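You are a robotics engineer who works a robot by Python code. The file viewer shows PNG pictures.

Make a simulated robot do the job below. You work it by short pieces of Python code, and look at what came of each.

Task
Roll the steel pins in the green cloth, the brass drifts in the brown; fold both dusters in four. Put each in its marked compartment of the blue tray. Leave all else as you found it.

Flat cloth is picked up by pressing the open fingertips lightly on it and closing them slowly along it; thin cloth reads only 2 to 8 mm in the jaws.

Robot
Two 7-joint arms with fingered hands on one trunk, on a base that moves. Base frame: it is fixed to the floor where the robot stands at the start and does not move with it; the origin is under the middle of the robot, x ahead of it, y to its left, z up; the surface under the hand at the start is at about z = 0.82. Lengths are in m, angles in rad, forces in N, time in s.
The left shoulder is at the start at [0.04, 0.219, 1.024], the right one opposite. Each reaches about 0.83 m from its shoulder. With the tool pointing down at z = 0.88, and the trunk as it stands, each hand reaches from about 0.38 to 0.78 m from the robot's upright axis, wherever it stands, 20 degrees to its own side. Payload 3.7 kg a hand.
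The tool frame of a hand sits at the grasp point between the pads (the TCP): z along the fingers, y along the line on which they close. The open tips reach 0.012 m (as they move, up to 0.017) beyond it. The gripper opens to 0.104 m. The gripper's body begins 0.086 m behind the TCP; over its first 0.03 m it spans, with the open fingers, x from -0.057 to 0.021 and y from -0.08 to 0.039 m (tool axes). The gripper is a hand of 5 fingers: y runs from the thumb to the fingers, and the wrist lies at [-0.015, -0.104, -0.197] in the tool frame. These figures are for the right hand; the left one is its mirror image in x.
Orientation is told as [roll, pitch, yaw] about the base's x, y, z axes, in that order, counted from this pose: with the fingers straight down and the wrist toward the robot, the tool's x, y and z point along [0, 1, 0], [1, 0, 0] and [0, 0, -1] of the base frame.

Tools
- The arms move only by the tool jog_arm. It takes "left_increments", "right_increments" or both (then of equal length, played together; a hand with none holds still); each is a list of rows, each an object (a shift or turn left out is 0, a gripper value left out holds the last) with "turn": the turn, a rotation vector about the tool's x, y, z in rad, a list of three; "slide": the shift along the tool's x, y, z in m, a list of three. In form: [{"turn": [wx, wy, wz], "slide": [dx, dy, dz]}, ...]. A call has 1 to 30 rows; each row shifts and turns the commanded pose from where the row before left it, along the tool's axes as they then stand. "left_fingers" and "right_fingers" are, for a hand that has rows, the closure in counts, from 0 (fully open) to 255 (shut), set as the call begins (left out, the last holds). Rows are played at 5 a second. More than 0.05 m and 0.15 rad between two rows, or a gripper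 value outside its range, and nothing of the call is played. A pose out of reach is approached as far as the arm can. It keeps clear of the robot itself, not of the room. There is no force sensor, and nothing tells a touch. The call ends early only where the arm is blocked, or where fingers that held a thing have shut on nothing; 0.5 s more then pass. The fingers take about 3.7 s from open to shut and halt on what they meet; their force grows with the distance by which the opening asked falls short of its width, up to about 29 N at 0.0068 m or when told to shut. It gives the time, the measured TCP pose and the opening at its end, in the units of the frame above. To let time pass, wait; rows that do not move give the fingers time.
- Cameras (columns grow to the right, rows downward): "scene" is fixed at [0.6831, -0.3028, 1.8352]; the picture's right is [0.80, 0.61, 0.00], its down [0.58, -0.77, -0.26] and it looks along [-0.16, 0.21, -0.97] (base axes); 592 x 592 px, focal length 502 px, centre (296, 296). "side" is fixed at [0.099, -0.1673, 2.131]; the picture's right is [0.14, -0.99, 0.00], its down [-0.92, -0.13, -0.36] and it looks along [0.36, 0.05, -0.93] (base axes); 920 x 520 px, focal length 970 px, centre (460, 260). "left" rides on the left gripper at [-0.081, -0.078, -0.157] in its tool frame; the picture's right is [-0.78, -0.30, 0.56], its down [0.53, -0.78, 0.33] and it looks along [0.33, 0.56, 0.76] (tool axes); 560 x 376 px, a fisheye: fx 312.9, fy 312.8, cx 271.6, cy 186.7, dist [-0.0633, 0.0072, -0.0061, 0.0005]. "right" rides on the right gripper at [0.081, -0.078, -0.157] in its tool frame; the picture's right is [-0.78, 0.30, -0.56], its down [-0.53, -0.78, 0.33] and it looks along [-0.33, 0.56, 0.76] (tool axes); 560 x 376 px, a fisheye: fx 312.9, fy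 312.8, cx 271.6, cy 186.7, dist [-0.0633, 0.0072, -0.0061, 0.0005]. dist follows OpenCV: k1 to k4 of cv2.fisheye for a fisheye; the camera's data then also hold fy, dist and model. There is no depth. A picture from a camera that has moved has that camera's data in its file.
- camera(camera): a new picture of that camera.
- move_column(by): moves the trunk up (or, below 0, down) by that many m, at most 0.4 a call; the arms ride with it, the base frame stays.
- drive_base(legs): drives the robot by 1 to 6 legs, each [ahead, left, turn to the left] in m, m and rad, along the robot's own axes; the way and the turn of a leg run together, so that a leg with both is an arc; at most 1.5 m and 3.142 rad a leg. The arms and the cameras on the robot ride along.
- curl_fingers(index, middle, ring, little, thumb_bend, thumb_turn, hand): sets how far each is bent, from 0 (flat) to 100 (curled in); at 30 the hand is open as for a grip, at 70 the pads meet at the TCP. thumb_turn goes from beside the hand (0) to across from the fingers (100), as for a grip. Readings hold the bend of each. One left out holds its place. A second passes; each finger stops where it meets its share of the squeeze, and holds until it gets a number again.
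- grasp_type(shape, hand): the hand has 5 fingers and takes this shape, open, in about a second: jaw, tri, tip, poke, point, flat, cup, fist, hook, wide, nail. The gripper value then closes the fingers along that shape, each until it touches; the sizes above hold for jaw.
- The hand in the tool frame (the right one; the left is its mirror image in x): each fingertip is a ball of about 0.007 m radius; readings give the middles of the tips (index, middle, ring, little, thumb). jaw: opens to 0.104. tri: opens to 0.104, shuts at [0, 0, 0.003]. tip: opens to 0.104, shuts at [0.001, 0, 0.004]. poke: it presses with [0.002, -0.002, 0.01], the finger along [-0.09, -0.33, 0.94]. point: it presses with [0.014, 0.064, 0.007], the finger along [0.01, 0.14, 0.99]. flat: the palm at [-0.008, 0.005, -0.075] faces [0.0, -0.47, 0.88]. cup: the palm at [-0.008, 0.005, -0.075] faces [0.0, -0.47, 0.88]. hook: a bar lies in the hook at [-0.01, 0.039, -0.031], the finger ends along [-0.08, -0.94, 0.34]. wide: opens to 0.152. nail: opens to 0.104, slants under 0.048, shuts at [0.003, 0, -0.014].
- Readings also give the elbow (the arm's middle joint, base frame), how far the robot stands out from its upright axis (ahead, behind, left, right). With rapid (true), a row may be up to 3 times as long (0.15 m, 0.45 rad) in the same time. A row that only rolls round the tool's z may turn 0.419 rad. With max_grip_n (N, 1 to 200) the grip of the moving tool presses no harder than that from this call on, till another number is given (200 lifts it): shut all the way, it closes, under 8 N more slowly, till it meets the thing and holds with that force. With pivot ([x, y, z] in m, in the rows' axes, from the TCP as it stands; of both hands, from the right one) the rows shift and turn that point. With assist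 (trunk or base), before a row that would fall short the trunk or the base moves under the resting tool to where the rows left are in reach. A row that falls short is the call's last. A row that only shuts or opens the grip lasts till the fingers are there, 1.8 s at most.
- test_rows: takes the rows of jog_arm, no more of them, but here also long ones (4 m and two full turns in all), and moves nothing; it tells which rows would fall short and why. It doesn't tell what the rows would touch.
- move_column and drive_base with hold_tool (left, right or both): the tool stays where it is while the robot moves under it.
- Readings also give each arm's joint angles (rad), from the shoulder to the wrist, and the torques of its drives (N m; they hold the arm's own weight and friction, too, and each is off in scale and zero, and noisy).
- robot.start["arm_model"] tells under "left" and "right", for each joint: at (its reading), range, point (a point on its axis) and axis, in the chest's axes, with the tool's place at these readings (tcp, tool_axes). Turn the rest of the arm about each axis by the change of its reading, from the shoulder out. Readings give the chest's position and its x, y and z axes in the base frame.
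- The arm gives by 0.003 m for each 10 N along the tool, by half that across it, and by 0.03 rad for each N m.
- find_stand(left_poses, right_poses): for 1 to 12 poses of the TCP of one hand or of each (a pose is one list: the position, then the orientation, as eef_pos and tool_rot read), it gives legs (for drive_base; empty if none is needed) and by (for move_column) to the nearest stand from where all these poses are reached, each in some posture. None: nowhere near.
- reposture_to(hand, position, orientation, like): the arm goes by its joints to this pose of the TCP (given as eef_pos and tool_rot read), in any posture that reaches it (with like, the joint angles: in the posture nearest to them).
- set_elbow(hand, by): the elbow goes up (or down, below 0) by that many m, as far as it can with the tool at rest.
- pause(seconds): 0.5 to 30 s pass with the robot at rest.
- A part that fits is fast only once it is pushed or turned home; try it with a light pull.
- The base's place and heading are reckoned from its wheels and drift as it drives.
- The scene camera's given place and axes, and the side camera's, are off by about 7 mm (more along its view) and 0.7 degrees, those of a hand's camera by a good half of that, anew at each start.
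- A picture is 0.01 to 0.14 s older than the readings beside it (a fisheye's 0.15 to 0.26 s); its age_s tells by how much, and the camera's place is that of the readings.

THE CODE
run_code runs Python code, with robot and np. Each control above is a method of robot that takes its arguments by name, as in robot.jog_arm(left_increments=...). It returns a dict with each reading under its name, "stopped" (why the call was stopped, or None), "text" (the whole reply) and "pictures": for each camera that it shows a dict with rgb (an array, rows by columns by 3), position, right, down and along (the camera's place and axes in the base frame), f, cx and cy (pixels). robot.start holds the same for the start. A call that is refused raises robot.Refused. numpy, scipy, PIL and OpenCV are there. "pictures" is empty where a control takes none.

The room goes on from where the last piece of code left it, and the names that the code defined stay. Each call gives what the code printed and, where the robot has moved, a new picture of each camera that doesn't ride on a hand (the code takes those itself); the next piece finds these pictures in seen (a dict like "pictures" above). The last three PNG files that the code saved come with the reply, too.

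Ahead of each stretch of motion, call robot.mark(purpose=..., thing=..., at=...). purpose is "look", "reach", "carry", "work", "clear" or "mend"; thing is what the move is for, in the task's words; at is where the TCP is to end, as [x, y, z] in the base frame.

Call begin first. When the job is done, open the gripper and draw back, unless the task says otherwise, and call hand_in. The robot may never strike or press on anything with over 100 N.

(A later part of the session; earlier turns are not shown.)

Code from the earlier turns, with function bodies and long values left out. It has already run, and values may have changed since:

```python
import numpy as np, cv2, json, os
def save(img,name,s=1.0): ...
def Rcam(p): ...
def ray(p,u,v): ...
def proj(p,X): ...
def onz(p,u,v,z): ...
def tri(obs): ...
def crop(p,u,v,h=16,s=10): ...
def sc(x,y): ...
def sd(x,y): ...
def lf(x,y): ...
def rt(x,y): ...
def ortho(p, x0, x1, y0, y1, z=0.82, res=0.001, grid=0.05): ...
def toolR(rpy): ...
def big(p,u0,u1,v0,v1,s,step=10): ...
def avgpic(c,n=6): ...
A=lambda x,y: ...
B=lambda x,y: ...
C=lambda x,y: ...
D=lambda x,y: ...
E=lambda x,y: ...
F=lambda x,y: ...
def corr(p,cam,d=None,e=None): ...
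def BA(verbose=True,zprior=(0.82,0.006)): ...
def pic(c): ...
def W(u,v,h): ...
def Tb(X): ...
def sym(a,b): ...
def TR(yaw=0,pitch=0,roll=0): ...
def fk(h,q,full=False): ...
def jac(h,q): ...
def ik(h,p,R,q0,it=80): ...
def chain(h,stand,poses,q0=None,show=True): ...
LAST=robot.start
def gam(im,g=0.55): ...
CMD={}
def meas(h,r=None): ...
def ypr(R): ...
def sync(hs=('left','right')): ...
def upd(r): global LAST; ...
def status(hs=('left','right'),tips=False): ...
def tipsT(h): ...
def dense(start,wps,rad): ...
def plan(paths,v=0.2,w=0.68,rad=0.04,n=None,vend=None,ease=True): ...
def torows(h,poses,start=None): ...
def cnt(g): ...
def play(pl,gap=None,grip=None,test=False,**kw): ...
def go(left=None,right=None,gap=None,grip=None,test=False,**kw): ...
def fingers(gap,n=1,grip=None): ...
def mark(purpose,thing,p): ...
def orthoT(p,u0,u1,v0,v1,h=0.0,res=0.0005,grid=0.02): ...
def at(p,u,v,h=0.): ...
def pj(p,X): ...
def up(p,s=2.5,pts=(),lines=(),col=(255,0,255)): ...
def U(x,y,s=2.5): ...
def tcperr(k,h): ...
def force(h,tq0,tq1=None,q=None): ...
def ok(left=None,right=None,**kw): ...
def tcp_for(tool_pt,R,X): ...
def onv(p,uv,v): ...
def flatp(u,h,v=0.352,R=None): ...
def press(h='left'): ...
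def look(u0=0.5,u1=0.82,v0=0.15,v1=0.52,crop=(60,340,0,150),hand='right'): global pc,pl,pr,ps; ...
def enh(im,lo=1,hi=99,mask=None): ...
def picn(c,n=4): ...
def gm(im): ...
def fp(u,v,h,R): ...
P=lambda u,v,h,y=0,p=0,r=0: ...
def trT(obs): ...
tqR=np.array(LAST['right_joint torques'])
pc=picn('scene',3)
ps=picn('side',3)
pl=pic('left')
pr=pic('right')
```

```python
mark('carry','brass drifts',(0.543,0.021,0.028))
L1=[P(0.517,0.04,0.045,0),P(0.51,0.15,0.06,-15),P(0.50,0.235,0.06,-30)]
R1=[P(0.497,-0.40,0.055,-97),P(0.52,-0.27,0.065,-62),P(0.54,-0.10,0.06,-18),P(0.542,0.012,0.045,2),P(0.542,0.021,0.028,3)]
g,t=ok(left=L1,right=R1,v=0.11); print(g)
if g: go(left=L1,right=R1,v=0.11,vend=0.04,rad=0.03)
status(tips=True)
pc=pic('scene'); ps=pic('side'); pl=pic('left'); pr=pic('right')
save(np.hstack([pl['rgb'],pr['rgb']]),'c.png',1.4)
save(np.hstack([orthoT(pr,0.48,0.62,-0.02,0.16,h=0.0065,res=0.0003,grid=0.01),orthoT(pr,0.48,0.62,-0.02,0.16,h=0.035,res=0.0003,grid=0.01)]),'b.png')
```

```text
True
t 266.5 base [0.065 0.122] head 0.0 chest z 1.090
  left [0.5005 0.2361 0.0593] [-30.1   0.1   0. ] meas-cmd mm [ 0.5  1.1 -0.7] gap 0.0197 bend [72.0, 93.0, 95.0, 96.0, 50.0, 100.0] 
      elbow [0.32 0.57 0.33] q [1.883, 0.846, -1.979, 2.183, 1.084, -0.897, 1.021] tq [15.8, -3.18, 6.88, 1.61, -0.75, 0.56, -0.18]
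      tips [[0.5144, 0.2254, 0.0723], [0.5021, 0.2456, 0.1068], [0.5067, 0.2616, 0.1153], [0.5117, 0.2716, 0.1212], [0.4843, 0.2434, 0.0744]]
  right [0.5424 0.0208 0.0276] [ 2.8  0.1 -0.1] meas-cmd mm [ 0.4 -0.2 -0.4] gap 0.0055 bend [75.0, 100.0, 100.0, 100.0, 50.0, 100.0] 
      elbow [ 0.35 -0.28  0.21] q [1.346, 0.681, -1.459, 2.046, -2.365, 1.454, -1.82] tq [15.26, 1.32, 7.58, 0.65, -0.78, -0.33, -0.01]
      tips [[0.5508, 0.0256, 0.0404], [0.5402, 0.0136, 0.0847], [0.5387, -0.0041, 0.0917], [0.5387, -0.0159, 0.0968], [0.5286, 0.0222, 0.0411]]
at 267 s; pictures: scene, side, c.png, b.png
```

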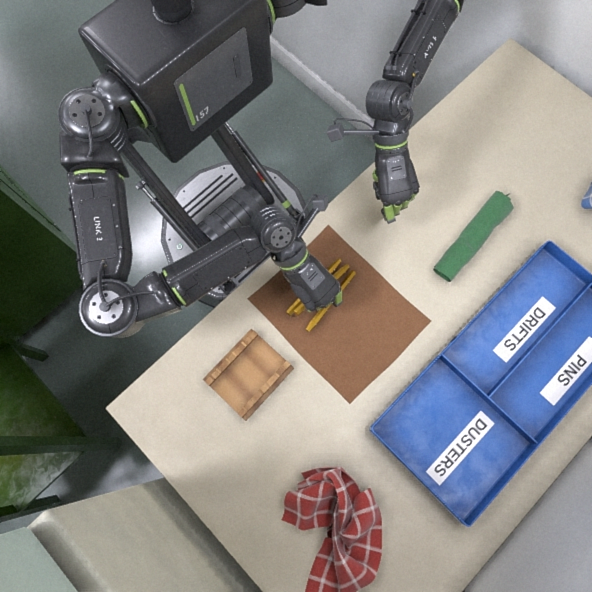

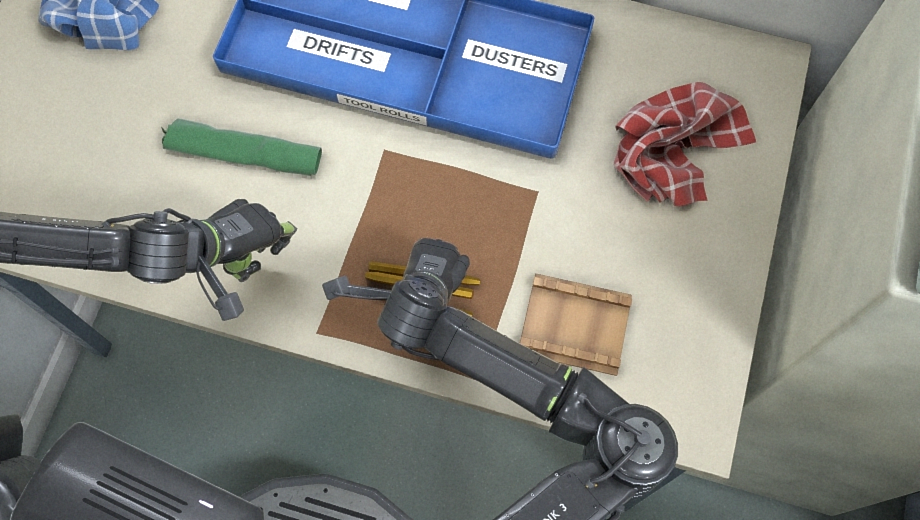

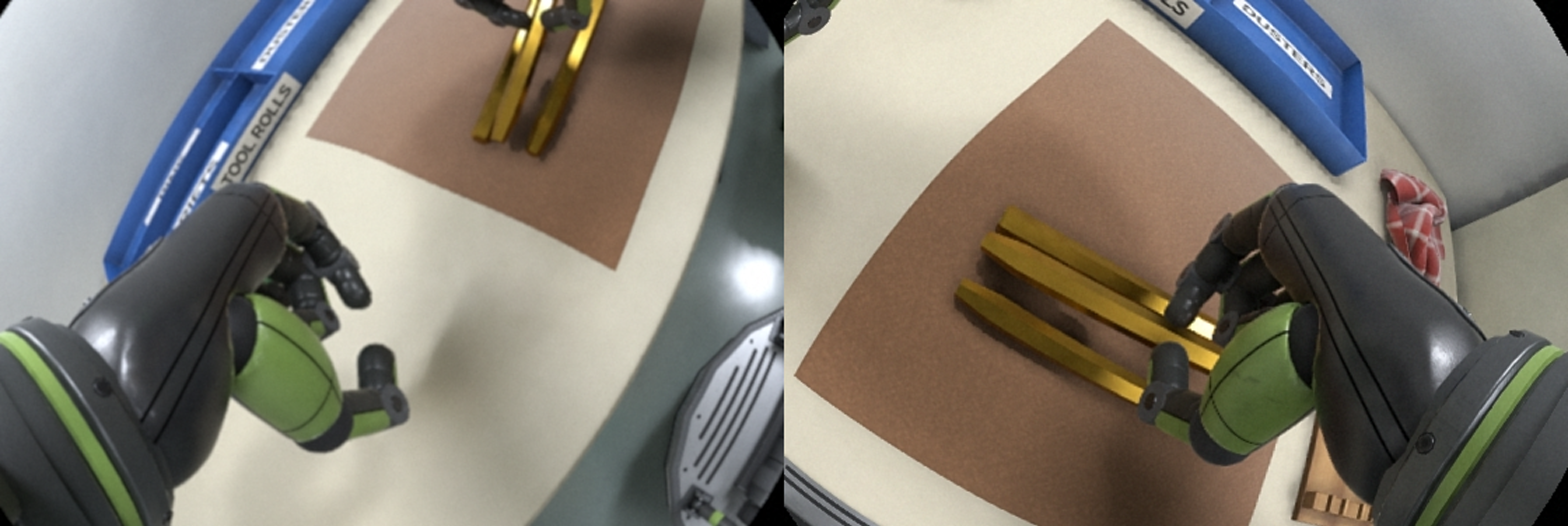

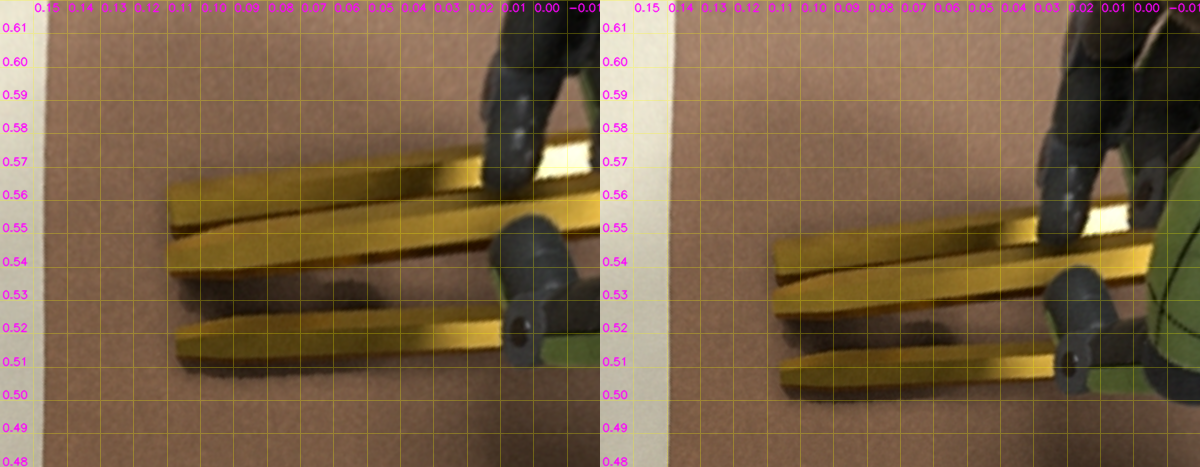

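```python
mark('carry','brass drifts',(0.5445,0.021,0.010))
go(right=[P(0.5448,0.021,0.016,1.2),P(0.5448,0.021,0.009,1.0)],v=0.04,vend=0.025)
status(['right'])
mark('clear','brass drifts',(0.5448,0.021,0.04))
fingers({'right':0.016},n=1)
status(['right'],tips=True)
pl=pic('left'); pr=pic('right')
save(np.hstack([pl['rgb'][0:200,250:500],pr['rgb'][120:320,100:350]]),'c.png',2.8)
```

```text
t 267.6 base [0.065 0.122] head 0.0 chest z 1.090
  right [0.5452 0.0208 0.0082] [ 0.9  0.2 -0.1] meas-cmd mm [ 0.4 -0.2 -0.8] gap 0.0055 bend [75.0, 100.0, 100.0, 100.0, 50.0, 100.0] 
      elbow [ 0.35 -0.28  0.21] q [1.311, 0.667, -1.482, 2.021, -2.414, 1.443, -1.784] tq [14.43, 1.44, 7.13, 0.77, -0.83, -0.26, -0.03]
t 268.9 base [0.065 0.122] head 0.0 chest z 1.090
  right [0.5451 0.0207 0.0088] [ 1.1  0.1 -0.2] meas-cmd mm [ 0.3 -0.3 -0.2] gap 0.017 bend [73.0, 96.0, 98.0, 99.0, 50.0, 100.0] 
      elbow [ 0.35 -0.28  0.21] q [1.312, 0.667, -1.482, 2.021, -2.414, 1.443, -1.784] tq [13.97, 0.78, 6.74, 0.71, -0.78, -0.18, 0.05]
      tips [[0.5608, 0.0249, 0.0221], [0.5416, 0.0128, 0.0599], [0.5399, -0.0035, 0.0689], [0.5382, -0.0158, 0.0752], [0.5281, 0.0223, 0.0222]]
at 269 s; pictures: scene, side, c.png
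```

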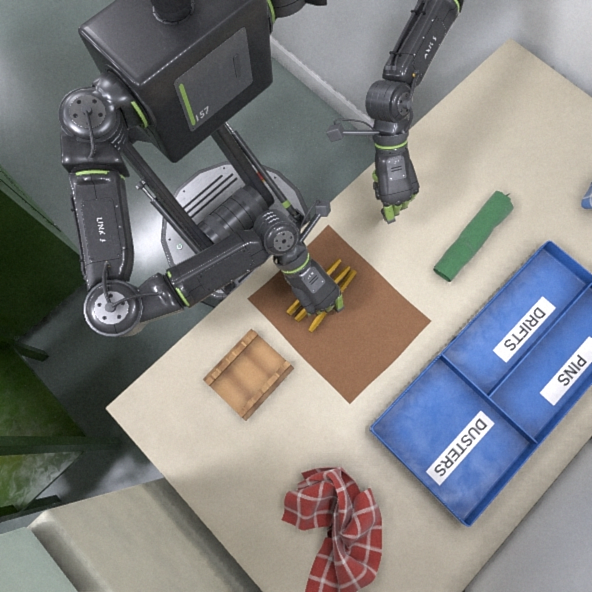

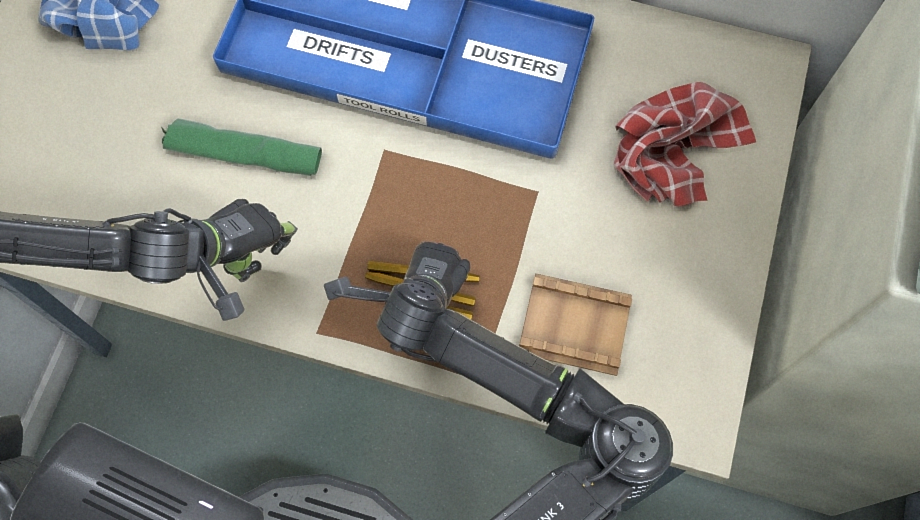

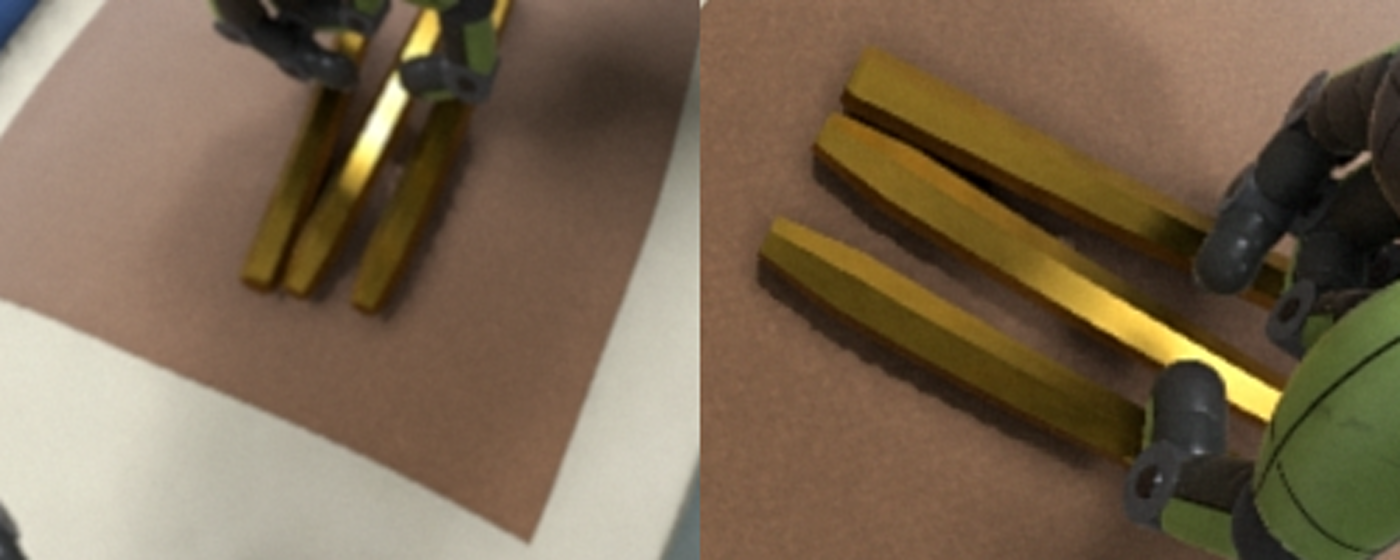

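```python
go(right=[P(0.545,0.021,0.042,1.0,-1)],v=0.08)
upd(robot.grasp_type(shape='tip',hand='right')); upd(robot.grasp_type(shape='tip',hand='left'))
status(tips=True)
pc=pic('scene'); ps=pic('side'); pl=pic('left'); pr=pic('right')
save(np.hstack([orthoT(p,0.48,0.62,-0.08,0.14,h=0.0065,res=0.0004,grid=0.01) for p in (pr,pc,pl)]),'b.png')
```

```text
t 271.9 base [0.065 0.122] head 0.0 chest z 1.090
  left [0.5005 0.2356 0.0596] [-30.1   0.1   0. ] meas-cmd mm [ 0.5  0.6 -0.4] gap 0.0991 bend [31.0, 93.0, 95.0, 96.0, 33.0, 97.0] 
      elbow [0.32 0.57 0.33] q [1.881, 0.845, -1.979, 2.182, 1.084, -0.897, 1.023] tq [16.12, -2.65, 6.8, 2.3, -0.71, 0.66, -0.08]
      tips [[0.5508, 0.2071, 0.0576], [0.5028, 0.2455, 0.1073], [0.5068, 0.2611, 0.1156], [0.5118, 0.2711, 0.1215], [0.45, 0.264, 0.0578]]
  right [0.5454 0.0209 0.0416] [ 1.1 -1.  -0.2] meas-cmd mm [ 0.4 -0.1 -0.4] gap 0.0991 bend [30.0, 93.0, 95.0, 96.0, 12.0, 98.0] 
      elbow [ 0.36 -0.28  0.22] q [1.37, 0.672, -1.445, 2.051, -2.36, 1.492, -1.794] tq [14.18, 0.81, 6.81, 0.62, -0.7, -0.16, 0.04]
      tips [[0.6036, 0.0216, 0.0398], [0.54, 0.0134, 0.089], [0.5376, -0.004, 0.0971], [0.5371, -0.0154, 0.1038], [0.4868, 0.0195, 0.0399]]
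at 272 s; pictures: scene, side, b.png
```

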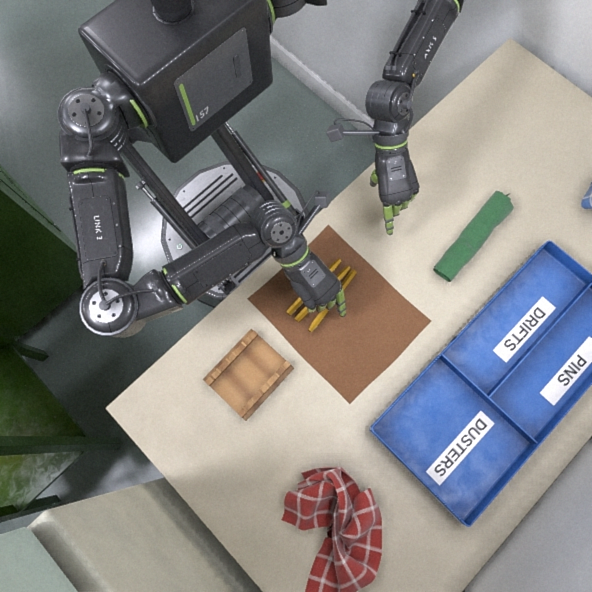

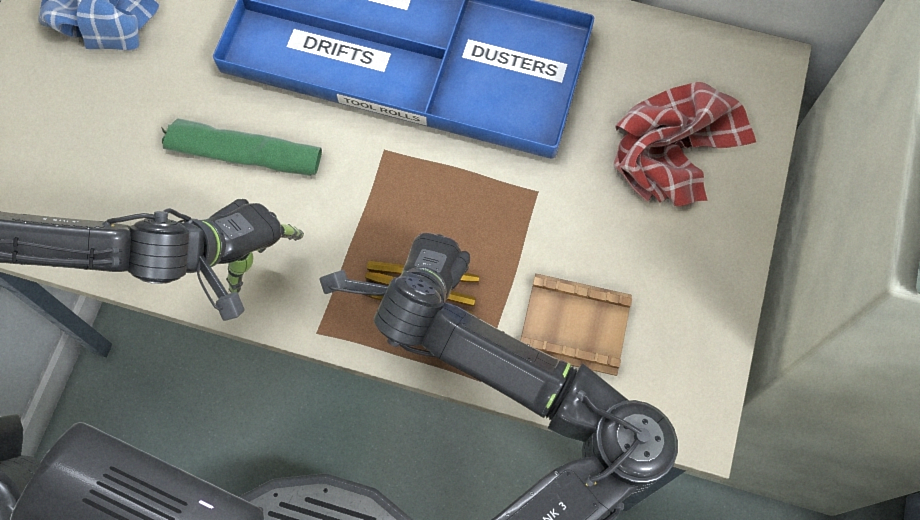

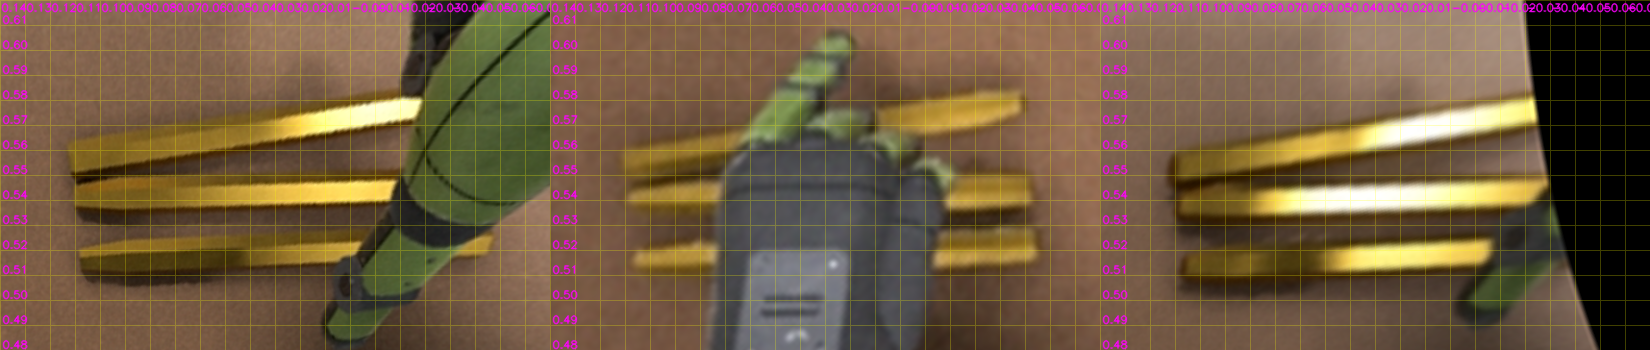

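```python
mark('work','brass drifts',(0.533,0.02,0.0175))
go(right=[P(0.5465,0.02,0.0175,1.0,-1)],gap={'right':0.080},n=5)
status(['right'],tips=True)
go(right=[P(0.533,0.02,0.0175,1.0,-1.5)],gap={'right':0.035},grip=6,n=8,ease=False)
status(['right'],tips=True)
pc=pic('scene'); ps=pic('side'); pl=pic('left'); pr=pic('right')
save(np.hstack([orthoT(p,0.42,0.62,-0.10,0.16,h=0.0065,res=0.0005,grid=0.01) for p in (pr,pc,pl)]),'b.png')
save(np.hstack([pl['rgb'][0:200,250:500],pr['rgb'][120:320,100:350]]),'c.png',2.8)
```

```text
t 273.2 base [0.065 0.122] head 0.0 chest z 1.090
  right [0.5468 0.0195 0.0171] [ 1.1 -1.  -0.2] meas-cmd mm [ 0.3 -0.5 -0.4] gap 0.0797 bend [39.0, 93.0, 95.0, 96.0, 40.0, 98.0] 
      elbow [ 0.35 -0.28  0.21] q [1.325, 0.674, -1.477, 2.035, -2.419, 1.45, -1.782] tq [14.05, 1.55, 6.81, 0.79, -0.74, -0.22, 0.03]
      tips [[0.5935, 0.02, 0.0141], [0.5414, 0.012, 0.0645], [0.539, -0.0054, 0.0726], [0.5385, -0.0168, 0.0793], [0.4988, 0.0189, 0.013]]
t 275.4 base [0.065 0.122] head 0.0 chest z 1.090
  right [0.5332 0.0194 0.0169] [ 1.1 -1.5 -0.2] meas-cmd mm [ 0.2 -0.6 -0.6] gap 0.0358 bend [55.0, 93.0, 95.0, 96.0, 57.0, 100.0] 
      elbow [ 0.35 -0.28  0.21] q [1.318, 0.688, -1.484, 2.091, -2.44, 1.477, -1.747] tq [13.18, 1.57, 6.08, 0.65, -0.32, -0.02, -0.08]
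      tips [[0.5588, 0.0194, 0.0133], [0.5274, 0.0119, 0.0643], [0.5255, -0.0057, 0.0717], [0.5244, -0.0169, 0.079], [0.5071, 0.019, 0.0137]]
at 275 s; pictures: scene, side, b.png, c.png
```

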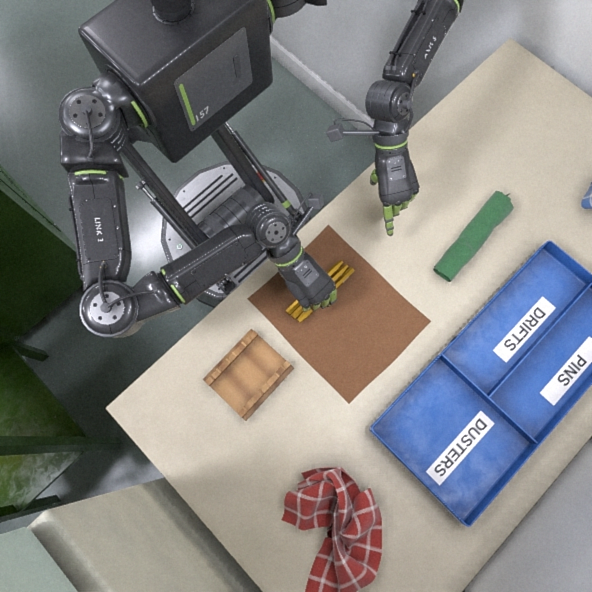

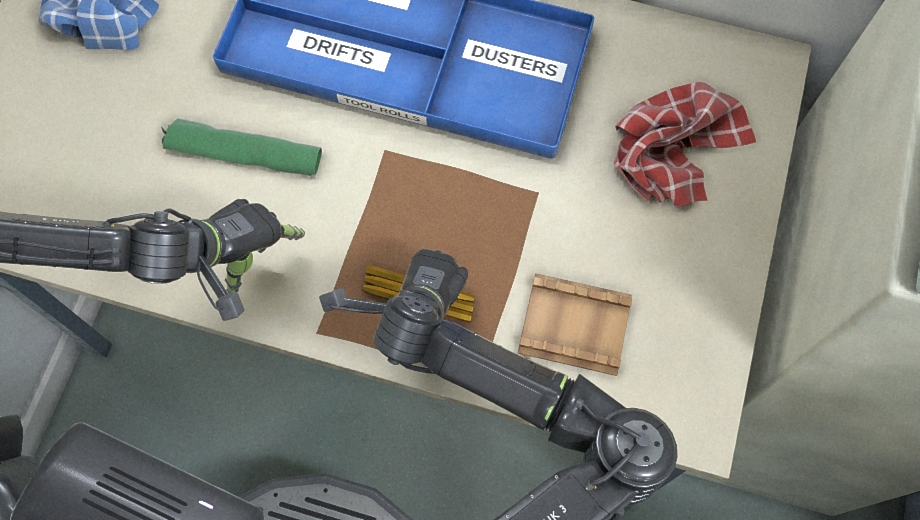

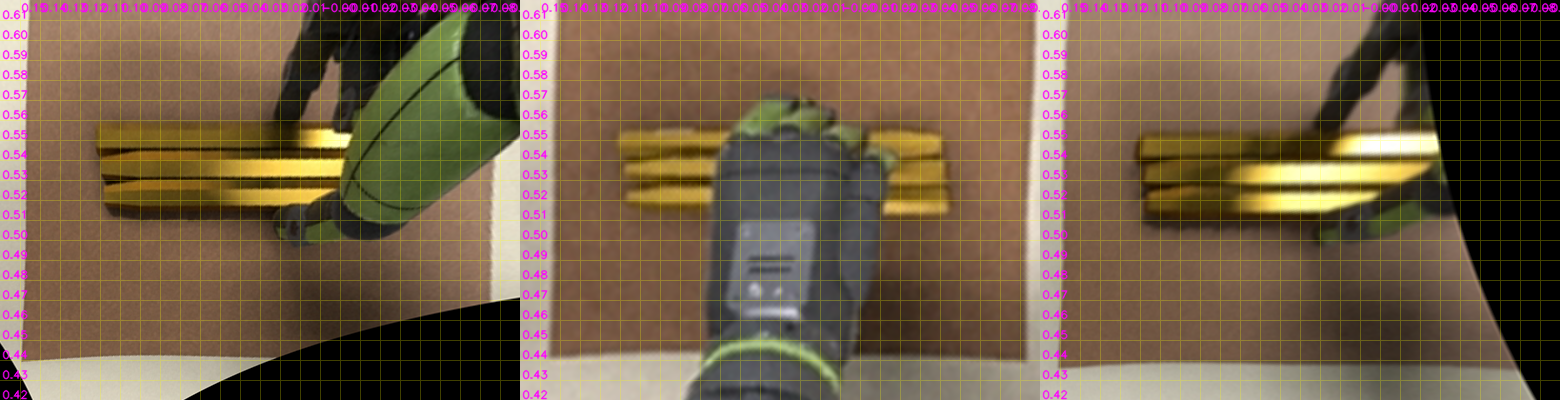

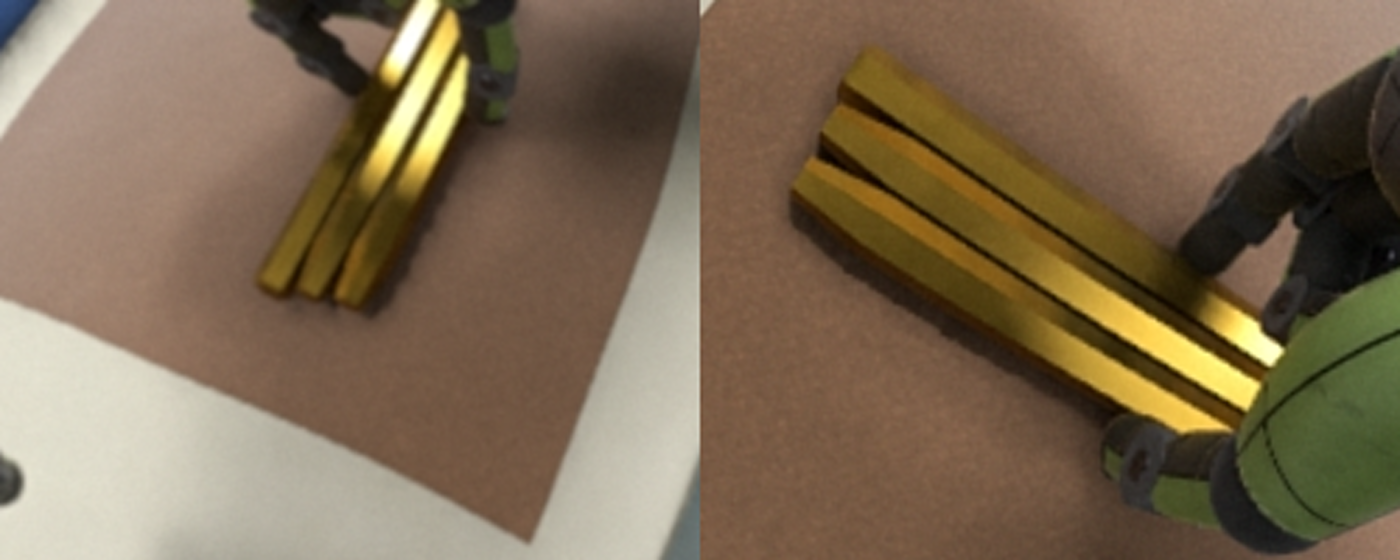

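```python
mark('reach','brown cloth',(0.4665,-0.063,0.025))
go(right=[P(0.533,0.02,0.036,2,-2)],left=[P(0.492,0.215,0.052,-27,-1)],gap={'right':0.043,'left':0.03},n=3)
L1=[P(0.475,0.16,0.04,-20,-2),P(0.464,0.119,0.026,-15,-3)]
R1=[P(0.50,-0.035,0.04,10,-3),P(0.4665,-0.063,0.027,15,-3)]
g,t=ok(left=L1,right=R1,n=9); print(g)
if g: go(left=L1,right=R1,gap={'right':0.03,'left':0.03},n=9)
status(tips=True)
pc=pic('scene'); ps=pic('side'); pl=pic('left'); pr=pic('right')
save(np.hstack([orthoT(p,0.40,0.58,-0.12,0.18,h=0.001,res=0.0004,grid=0.01) for p in (pl,pr)]),'b.png')
save(np.hstack([pl['rgb'],pr['rgb']]),'c.png',1.4)
```

```text
True
t 279.4 base [0.065 0.122] head 0.0 chest z 1.091
  left [0.4643 0.1197 0.0253] [-15.  -3.  -0.] meas-cmd mm [ 0.3  0.7 -0.7] gap 0.0322 bend [58.0, 93.0, 95.0, 96.0, 57.0, 100.0] 
      elbow [0.4  0.44 0.31] q [1.709, 0.375, -1.904, 2.192, 0.785, -1.321, 1.749] tq [18.02, -1.07, 7.05, 2.45, -0.89, 0.12, -0.21]
      tips [[0.4855, 0.1136, 0.0228], [0.4607, 0.13, 0.072], [0.4612, 0.1468, 0.0793], [0.4627, 0.1577, 0.0867], [0.4424, 0.1256, 0.021]]
  right [ 0.4671 -0.0643  0.026 ] [15.  -2.8  0.2] meas-cmd mm [ 0.6 -1.3 -1. ] gap 0.0283 bend [57.0, 93.0, 95.0, 96.0, 59.0, 100.0] 
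      elbow [ 0.24 -0.38  0.23] q [1.279, 1.148, -1.47, 2.382, -2.381, 1.175, -2.039] tq [10.27, 2.56, 6.13, 0.91, -0.64, -0.33, 0.02]
      tips [[0.4885, -0.0591, 0.0236], [0.4634, -0.0744, 0.0729], [0.4645, -0.0912, 0.0804], [0.4666, -0.1031, 0.0871], [0.4446, -0.0706, 0.0222]]
at 279 s; pictures: scene, side, b.png, c.png
```

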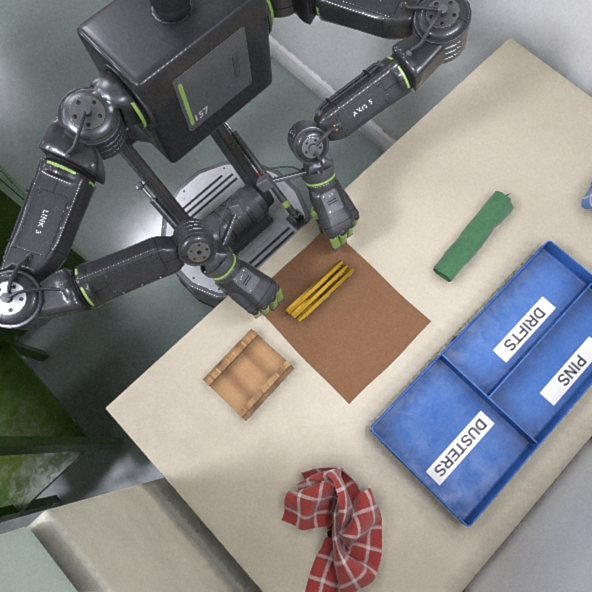

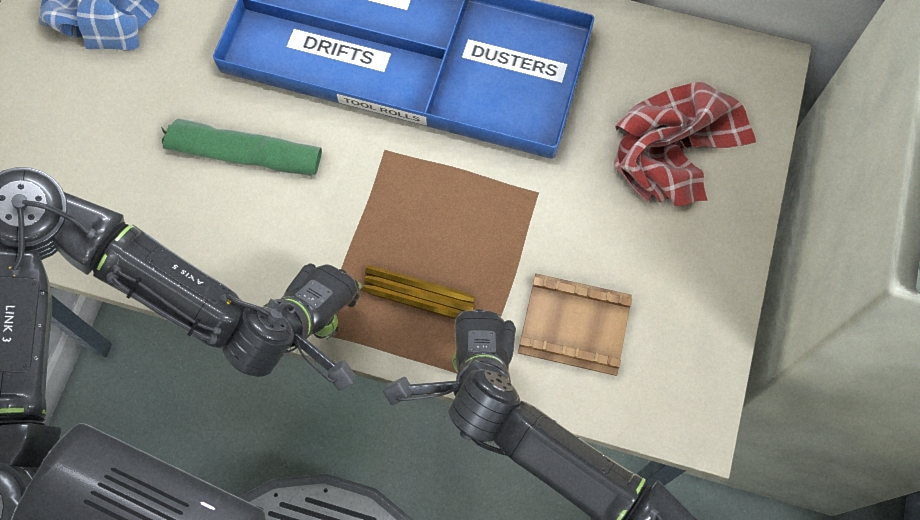

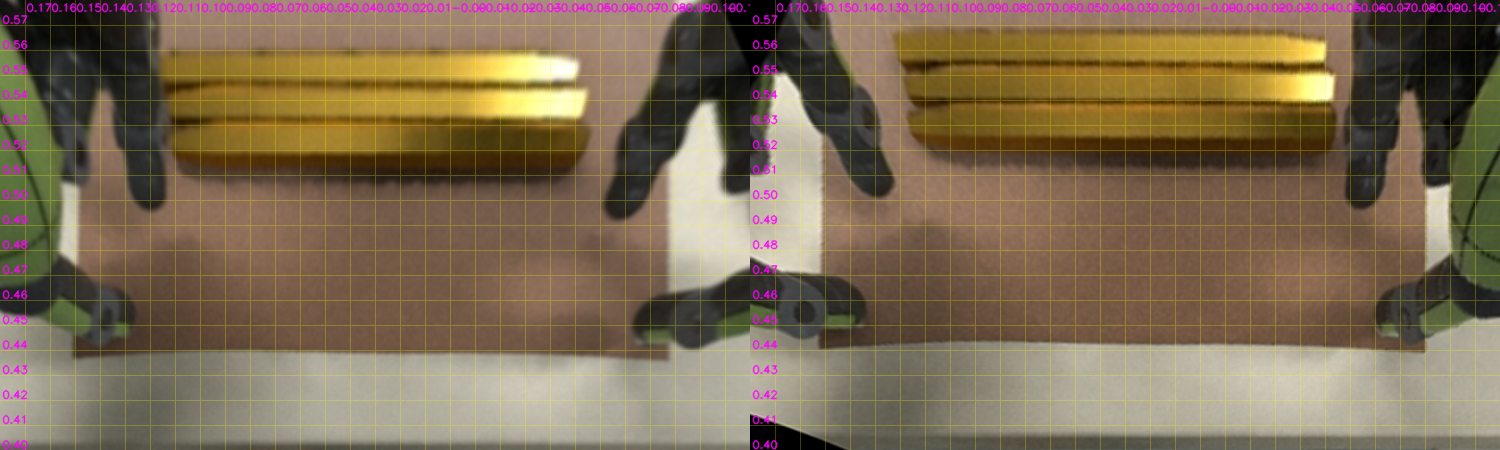

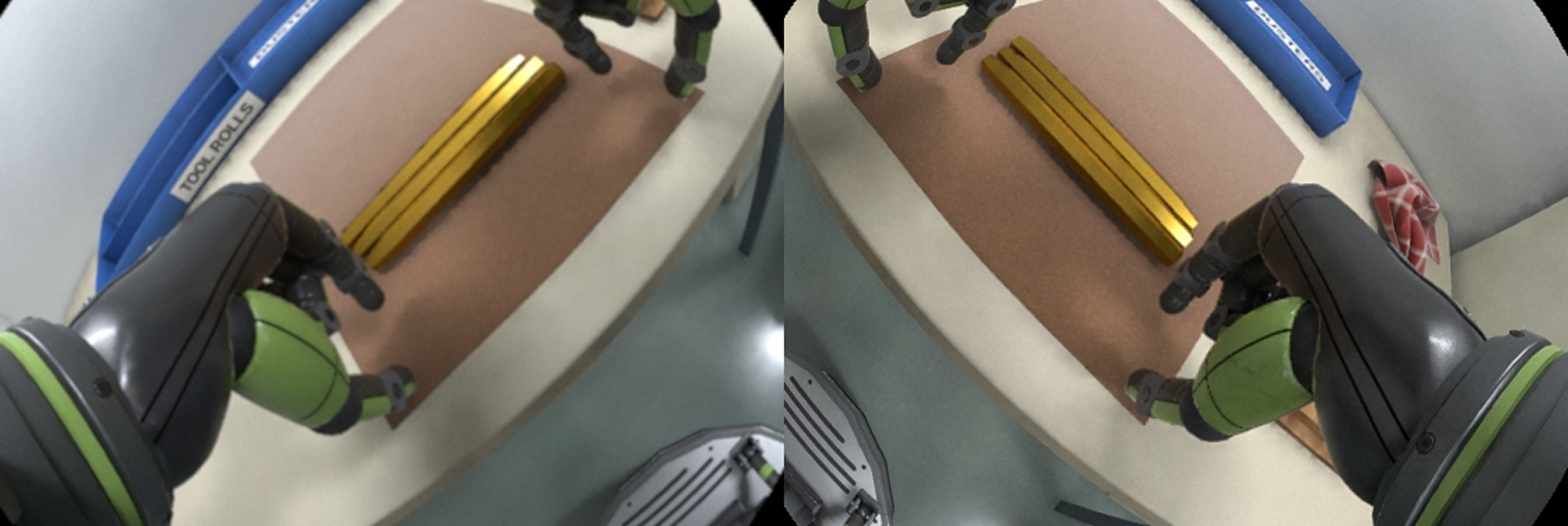

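```python
mark('reach','brown cloth',(0.4665,-0.063,0.0135))
tqL=np.array(LAST['left_joint torques']); tqR=np.array(LAST['right_joint torques'])
go(left=[P(0.464,0.119,0.012,-15,-3)],right=[P(0.4665,-0.063,0.0137,15,-3)],v=0.03)
status(); print(np.round(force('left',tqL),1),np.round(force('right',tqR),1))
dl=(meas('left')[0]-CMD['left'][0])[2]; drr=(meas('right')[0]-CMD['right'][0])[2]
print(dl,drr)
```

```text
t 280.4 base [0.065 0.122] head 0.0 chest z 1.091
  left [0.464  0.1196 0.013 ] [-15.  -3.  -0.] meas-cmd mm [0.  0.6 1. ] gap 0.0324 bend [58.0, 93.0, 95.0, 96.0, 57.0, 100.0] 
      elbow [0.4  0.44 0.3 ] q [1.677, 0.372, -1.922, 2.18, 0.745, -1.316, 1.758] tq [15.03, -1.35, 5.85, 2.46, -0.5, 0.1, -0.18]
  right [ 0.467  -0.0638  0.0161] [15.2 -2.9  0.2] meas-cmd mm [ 0.5 -0.8  2.4] gap 0.0288 bend [57.0, 93.0, 95.0, 96.0, 59.0, 100.0] 
      elbow [ 0.24 -0.38  0.23] q [1.251, 1.143, -1.482, 2.372, -2.419, 1.155, -2.032] tq [7.55, 3.1, 4.19, 0.27, -0.26, -0.14, -0.09]
[-0.5  1.7  6.8] [0.  0.6 6.4]
0.0010000000000000096 0.0023999999999999994
at 280 s; pictures: scene, side
```

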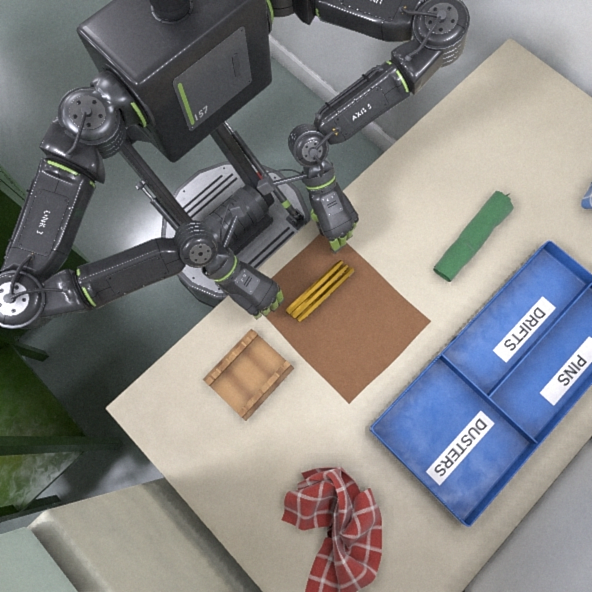

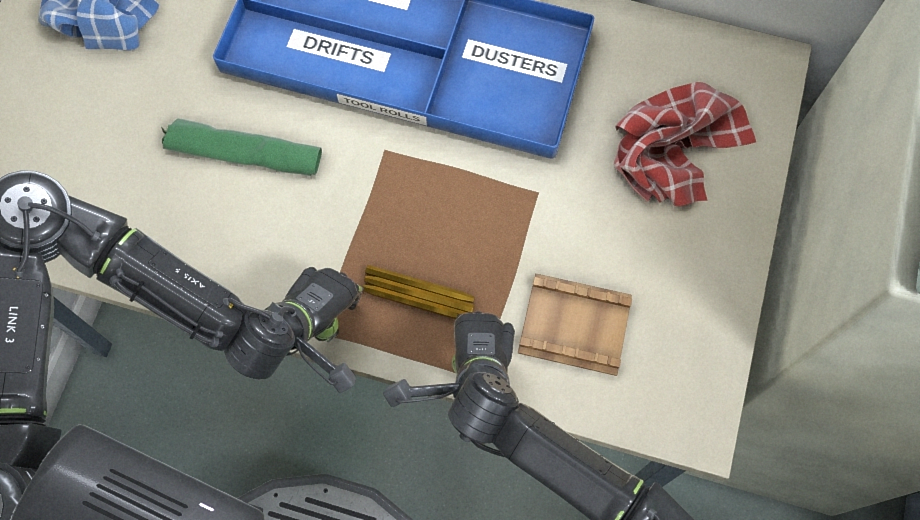

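```python
mark('work','brown cloth',(0.495,-0.061,0.035))
go(left=[P(0.473,0.117,0.0115,-15,-3)],right=[P(0.4755,-0.061,0.0143,15,-3)],gap={'left':0.002,'right':0.002},grip=6,n=8,ease=False)
status(tips=True)
go(left=[P(0.480,0.117,0.026,-15,-3),P(0.495,0.117,0.034,-15,-3)],right=[P(0.4825,-0.061,0.029,15,-3),P(0.4975,-0.061,0.037,15,-3)],v=0.05,rad=0.01)
status(tips=True)
pl=pic('left'); pr=pic('right')
save(np.hstack([pl['rgb'],pr['rgb']]),'c.png',1.4)
```

```text
t 282.5 base [0.065 0.122] head 0.0 chest z 1.091
  left [0.4727 0.1171 0.0115] [-15.  -3.  -0.] meas-cmd mm [-0.3  0.1  0. ] gap 0.0082 bend [72.0, 98.0, 100.0, 100.0, 66.0, 100.0] 
      elbow [0.4  0.44 0.3 ] q [1.674, 0.368, -1.918, 2.15, 0.749, -1.299, 1.737] tq [17.28, -0.93, 6.15, 2.6, -0.96, -0.04, -0.09]
      tips [[0.4736, 0.1143, 0.0087], [0.47, 0.1282, 0.0668], [0.4691, 0.1444, 0.0734], [0.4723, 0.1548, 0.0796], [0.4631, 0.1198, 0.01]]
  right [ 0.4765 -0.0623  0.015 ] [15.  -3.  -0.1] meas-cmd mm [ 1.  -1.3  0.7] gap 0.0022 bend [70.0, 98.0, 100.0, 100.0, 67.0, 100.0] 
      elbow [ 0.25 -0.37  0.22] q [1.255, 1.122, -1.478, 2.342, -2.416, 1.157, -2.04] tq [9.04, 2.37, 5.46, 0.6, -0.5, -0.15, -0.02]
      tips [[0.4803, -0.059, 0.0115], [0.4711, -0.0713, 0.0698], [0.4733, -0.0896, 0.0766], [0.474, -0.1, 0.0832], [0.4676, -0.0654, 0.0121]]
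STOPPED: stopped in row 4 (left hand): the held thing left the tool; the commanded pose is now the measured one
t: 284.4
left_eef_pos: [0.506, 0.0463, 0.8537]
left_tool_rot: [0.0, -0.052, -0.403]
left_finger_gap: 0.0034
left_shape: tip
left_bend: [70.0, 97.0, 99.0, 100.0, 68.0, 100.0]
left_fingertips: [[-0.001, 0.0052, 0.0033], [0.0081, -0.0044, -0.0541], [0.0242, -0.0069, -0.0607], [0.0354, -0.0073, -0.0662], [0.0005, -0.0076, 0.0025]]
left_joint angles: [1.735, 0.38, -1.888, 2.096, 0.841, -1.253, 1.66]
left_joint torques: [18.51, -0.88, 6.98, 2.47, -0.92, 0.08, -0.12]
left_elbow: [0.4579, 0.3821, 1.132]
right_eef_pos: [0.485, -0.131, 0.8561]
right_tool_rot: [-0.002, -0.052, 0.122]
right_finger_gap: 0.0
right_shape: tip
right_bend: [70.0, 94.0, 96.0, 97.0, 68.0, 100.0]
right_fingertips: [[0.0022, 0.0
t 284.4 base [0.065 0.122] head 0.0 chest z 1.088
  left [0.4945 0.1167 0.0337] [-15.  -3.  -0.] meas-cmd mm [0. 0. 0.] gap 0.0034 bend [70.0, 97.0, 99.0, 100.0, 68.0, 100.0] 
      elbow [0.4  0.44 0.31] q [1.735, 0.38, -1.888, 2.096, 0.841, -1.253, 1.66] tq [18.51, -0.88, 6.98, 2.47, -0.92, 0.08, -0.12]
      tips [[0.4995, 0.1143, 0.0307], [0.4897, 0.1264, 0.0875], [0.4911, 0.1427, 0.094], [0.4934, 0.1537, 0.0994], [0.4875, 0.1191, 0.0308]]
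  right [ 0.4986 -0.0618  0.0361] [15.  -3.  -0.1] meas-cmd mm [0. 0. 0.] gap 0.0 bend [70.0, 94.0, 96.0, 97.0, 68.0, 100.0] 
      elbow [ 0.26 -0.37  0.23] q [1.319, 1.089, -1.44, 2.279, -2.307, 1.176, -2.103] tq [10.39, 1.44, 6.41, 0.82, -0.7, -0.31, 0.07]
      tips [[0.5023, -0.0585, 0.0326], [0.4939, -0.0713, 0.0845], [0.4955, -0.0885, 0.0928], [0.4968, -0.1004, 0.0974], [0.4884, -0.0651, 0.0328]]
at 284 s; pictures: scene, side, c.png
```

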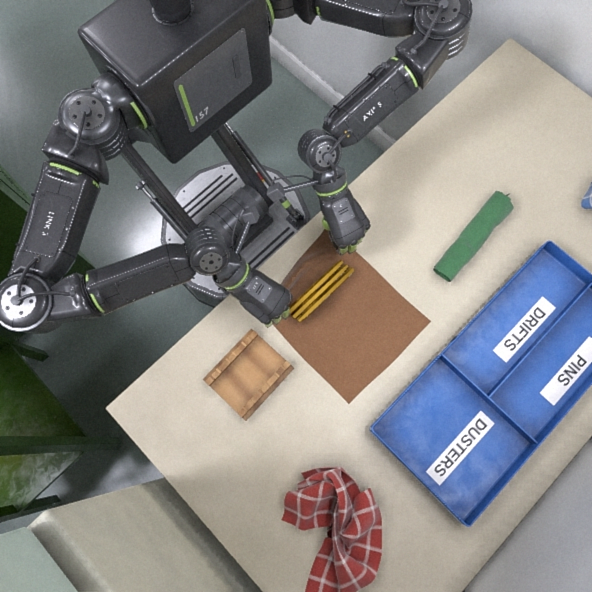

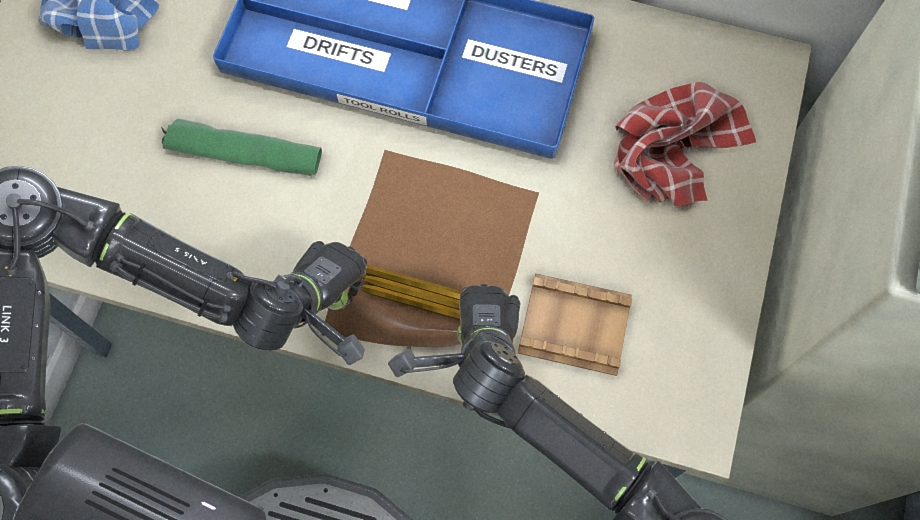

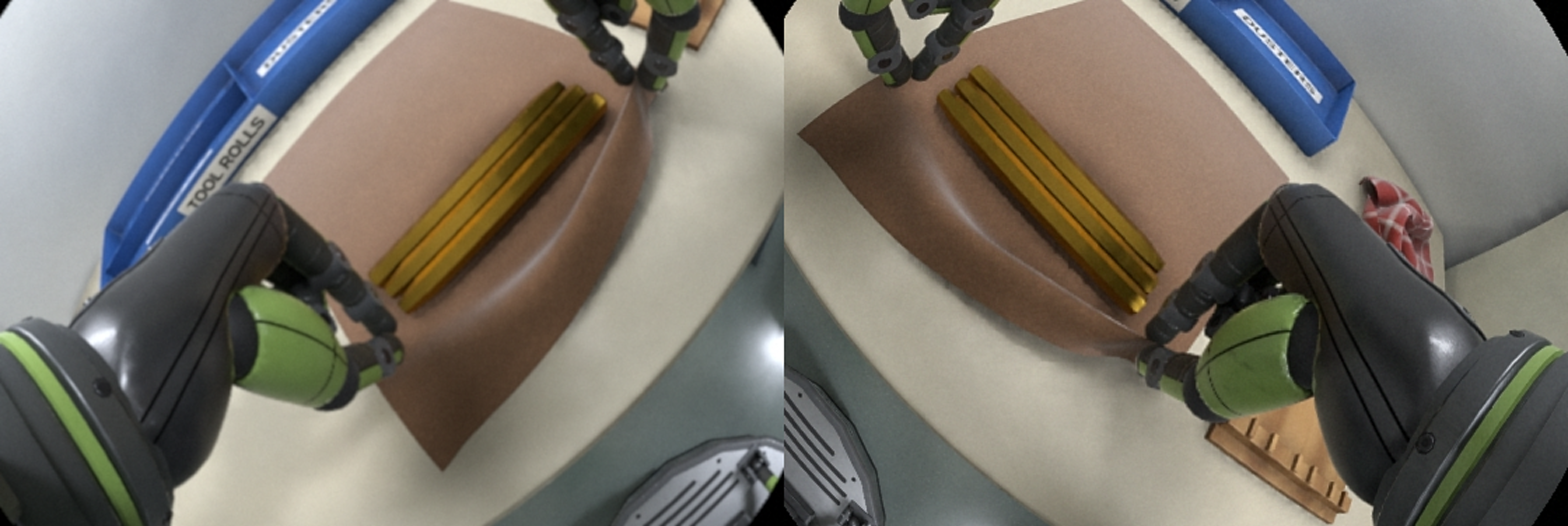

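```python
save(np.hstack([orthoT(p,0.40,0.58,-0.12,0.18,h=0.001,res=0.0004,grid=0.01) for p in (pl,pr)]),'b.png')
print(np.round(at(pl,443/1.4,470/1.4,0.001),4),np.round(at(pr,(799-784)/1.4,132/1.4,0.001),4))
for q in [(480,432),(510,398),(540,362),(580,310)]: print(np.round(at(pl,q[0]/1.4,q[1]/1.4,0.001),4))
```

```text
[0.4368 0.1408 0.001 ] [0.4412 0.1438 0.001 ]
[0.4401 0.1152 0.001 ]
[0.4431 0.0947 0.001 ]
[0.4459 0.074  0.001 ]
[0.4498 0.0451 0.001 ]
at 284 s; pictures: b.png
```

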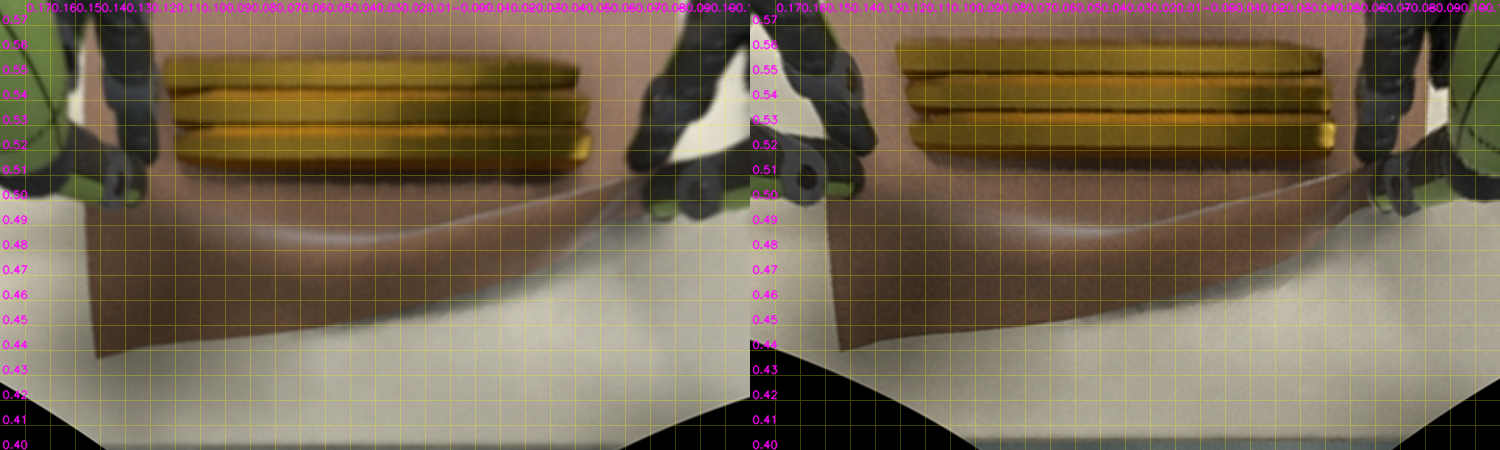

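```python
status()
mark('mend','brown cloth',(0.466,0.115,0.0098))
go(left=[P(0.472,0.115,0.030,-15,-4),P(0.466,0.115,0.024,-15,-4)],gap={'left':0.03},n=6)
tqL=np.array(LAST['left_joint torques'])
go(left=[P(0.466,0.115,0.0100,-15,-4)],v=0.03)
status(['left'],tips=True); print(np.round(force('left',tqL),1))
go(left=[P(0.474,0.1135,0.0095,-15,-4)],gap={'left':0.002},grip=6,n=8,ease=False)
status(tips=True)
pl=pic('left'); pr=pic('right')
save(np.hstack([pl['rgb'],pr['rgb']]),'c.png',1.4)
```

```text
t 284.4 base [0.065 0.122] head 0.0 chest z 1.088
  left [0.4945 0.1167 0.0337] [-15.  -3.  -0.] meas-cmd mm [0. 0. 0.] gap 0.0034 bend [70.0, 97.0, 99.0, 100.0, 68.0, 100.0] 
      elbow [0.4  0.44 0.31] q [1.735, 0.38, -1.888, 2.096, 0.841, -1.253, 1.66] tq [18.51, -0.88, 6.98, 2.47, -0.92, 0.08, -0.12]
  right [ 0.4986 -0.0618  0.0361] [15.  -3.  -0.1] meas-cmd mm [0. 0. 0.] gap 0.0 bend [70.0, 94.0, 96.0, 97.0, 68.0, 100.0] 
      elbow [ 0.26 -0.37  0.23] q [1.319, 1.089, -1.44, 2.279, -2.307, 1.176, -2.103] tq [10.39, 1.44, 6.41, 0.82, -0.7, -0.31, 0.07]
t 286.9 base [0.065 0.122] head 0.0 chest z 1.088
  left [0.4658 0.1143 0.0135] [-15.2  -4.    0. ] meas-cmd mm [-0.2 -0.7  3.5] gap 0.0307 bend [58.0, 93.0, 95.0, 96.0, 58.0, 100.0] 
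      elbow [0.4  0.44 0.29] q [1.676, 0.358, -1.913, 2.176, 0.733, -1.328, 1.765] tq [15.56, -1.49, 5.42, 2.44, -0.53, 0.2, -0.22]
      tips [[0.4871, 0.1082, 0.0113], [0.4605, 0.1233, 0.0599], [0.4614, 0.1411, 0.0676], [0.4637, 0.1533, 0.0749], [0.4436, 0.1201, 0.0081]]
[-1.4  2.4  6.1]
t 289.0 base [0.065 0.122] head 0.0 chest z 1.090
  left [0.4737 0.1138 0.0121] [-15.2  -3.9  -0.1] meas-cmd mm [-0.3  0.3  2.6] gap 0.0022 bend [71.0, 97.0, 98.0, 99.0, 68.0, 100.0] 
      elbow [0.4  0.43 0.3 ] q [1.681, 0.356, -1.925, 2.149, 0.735, -1.299, 1.754] tq [15.92, -0.04, 5.09, 2.42, -0.73, 0.04, -0.21]
      tips [[0.4754, 0.1106, 0.0094], [0.4685, 0.1239, 0.0651], [0.4693, 0.14, 0.0723], [0.4717, 0.1523, 0.077], [0.4654, 0.1161, 0.0095]]
  right [ 0.4984 -0.0616  0.036 ] [15.  -3.  -0.1] meas-cmd mm [-0.1  0.2 -0.1] gap 0.0 bend [70.0, 94.0, 96.0, 97.0, 68.0, 100.0] 
      elbow [ 0.26 -0.37  0.23] q [1.316, 1.087, -1.442, 2.276, -2.313, 1.173, -2.105] tq [11.32, 2.67, 6.65, 0.51, -0.61, -0.42, 0.01]
      tips [[0.5022, -0.0583, 0.0325], [0.4937, -0.0712, 0.0844], [0.4951, -0.0884, 0.0921], [0.4967, -0.1003, 0.0973], [0.4883, -0.065, 0.0327]]
at 289 s; pictures: scene, side, c.png
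```

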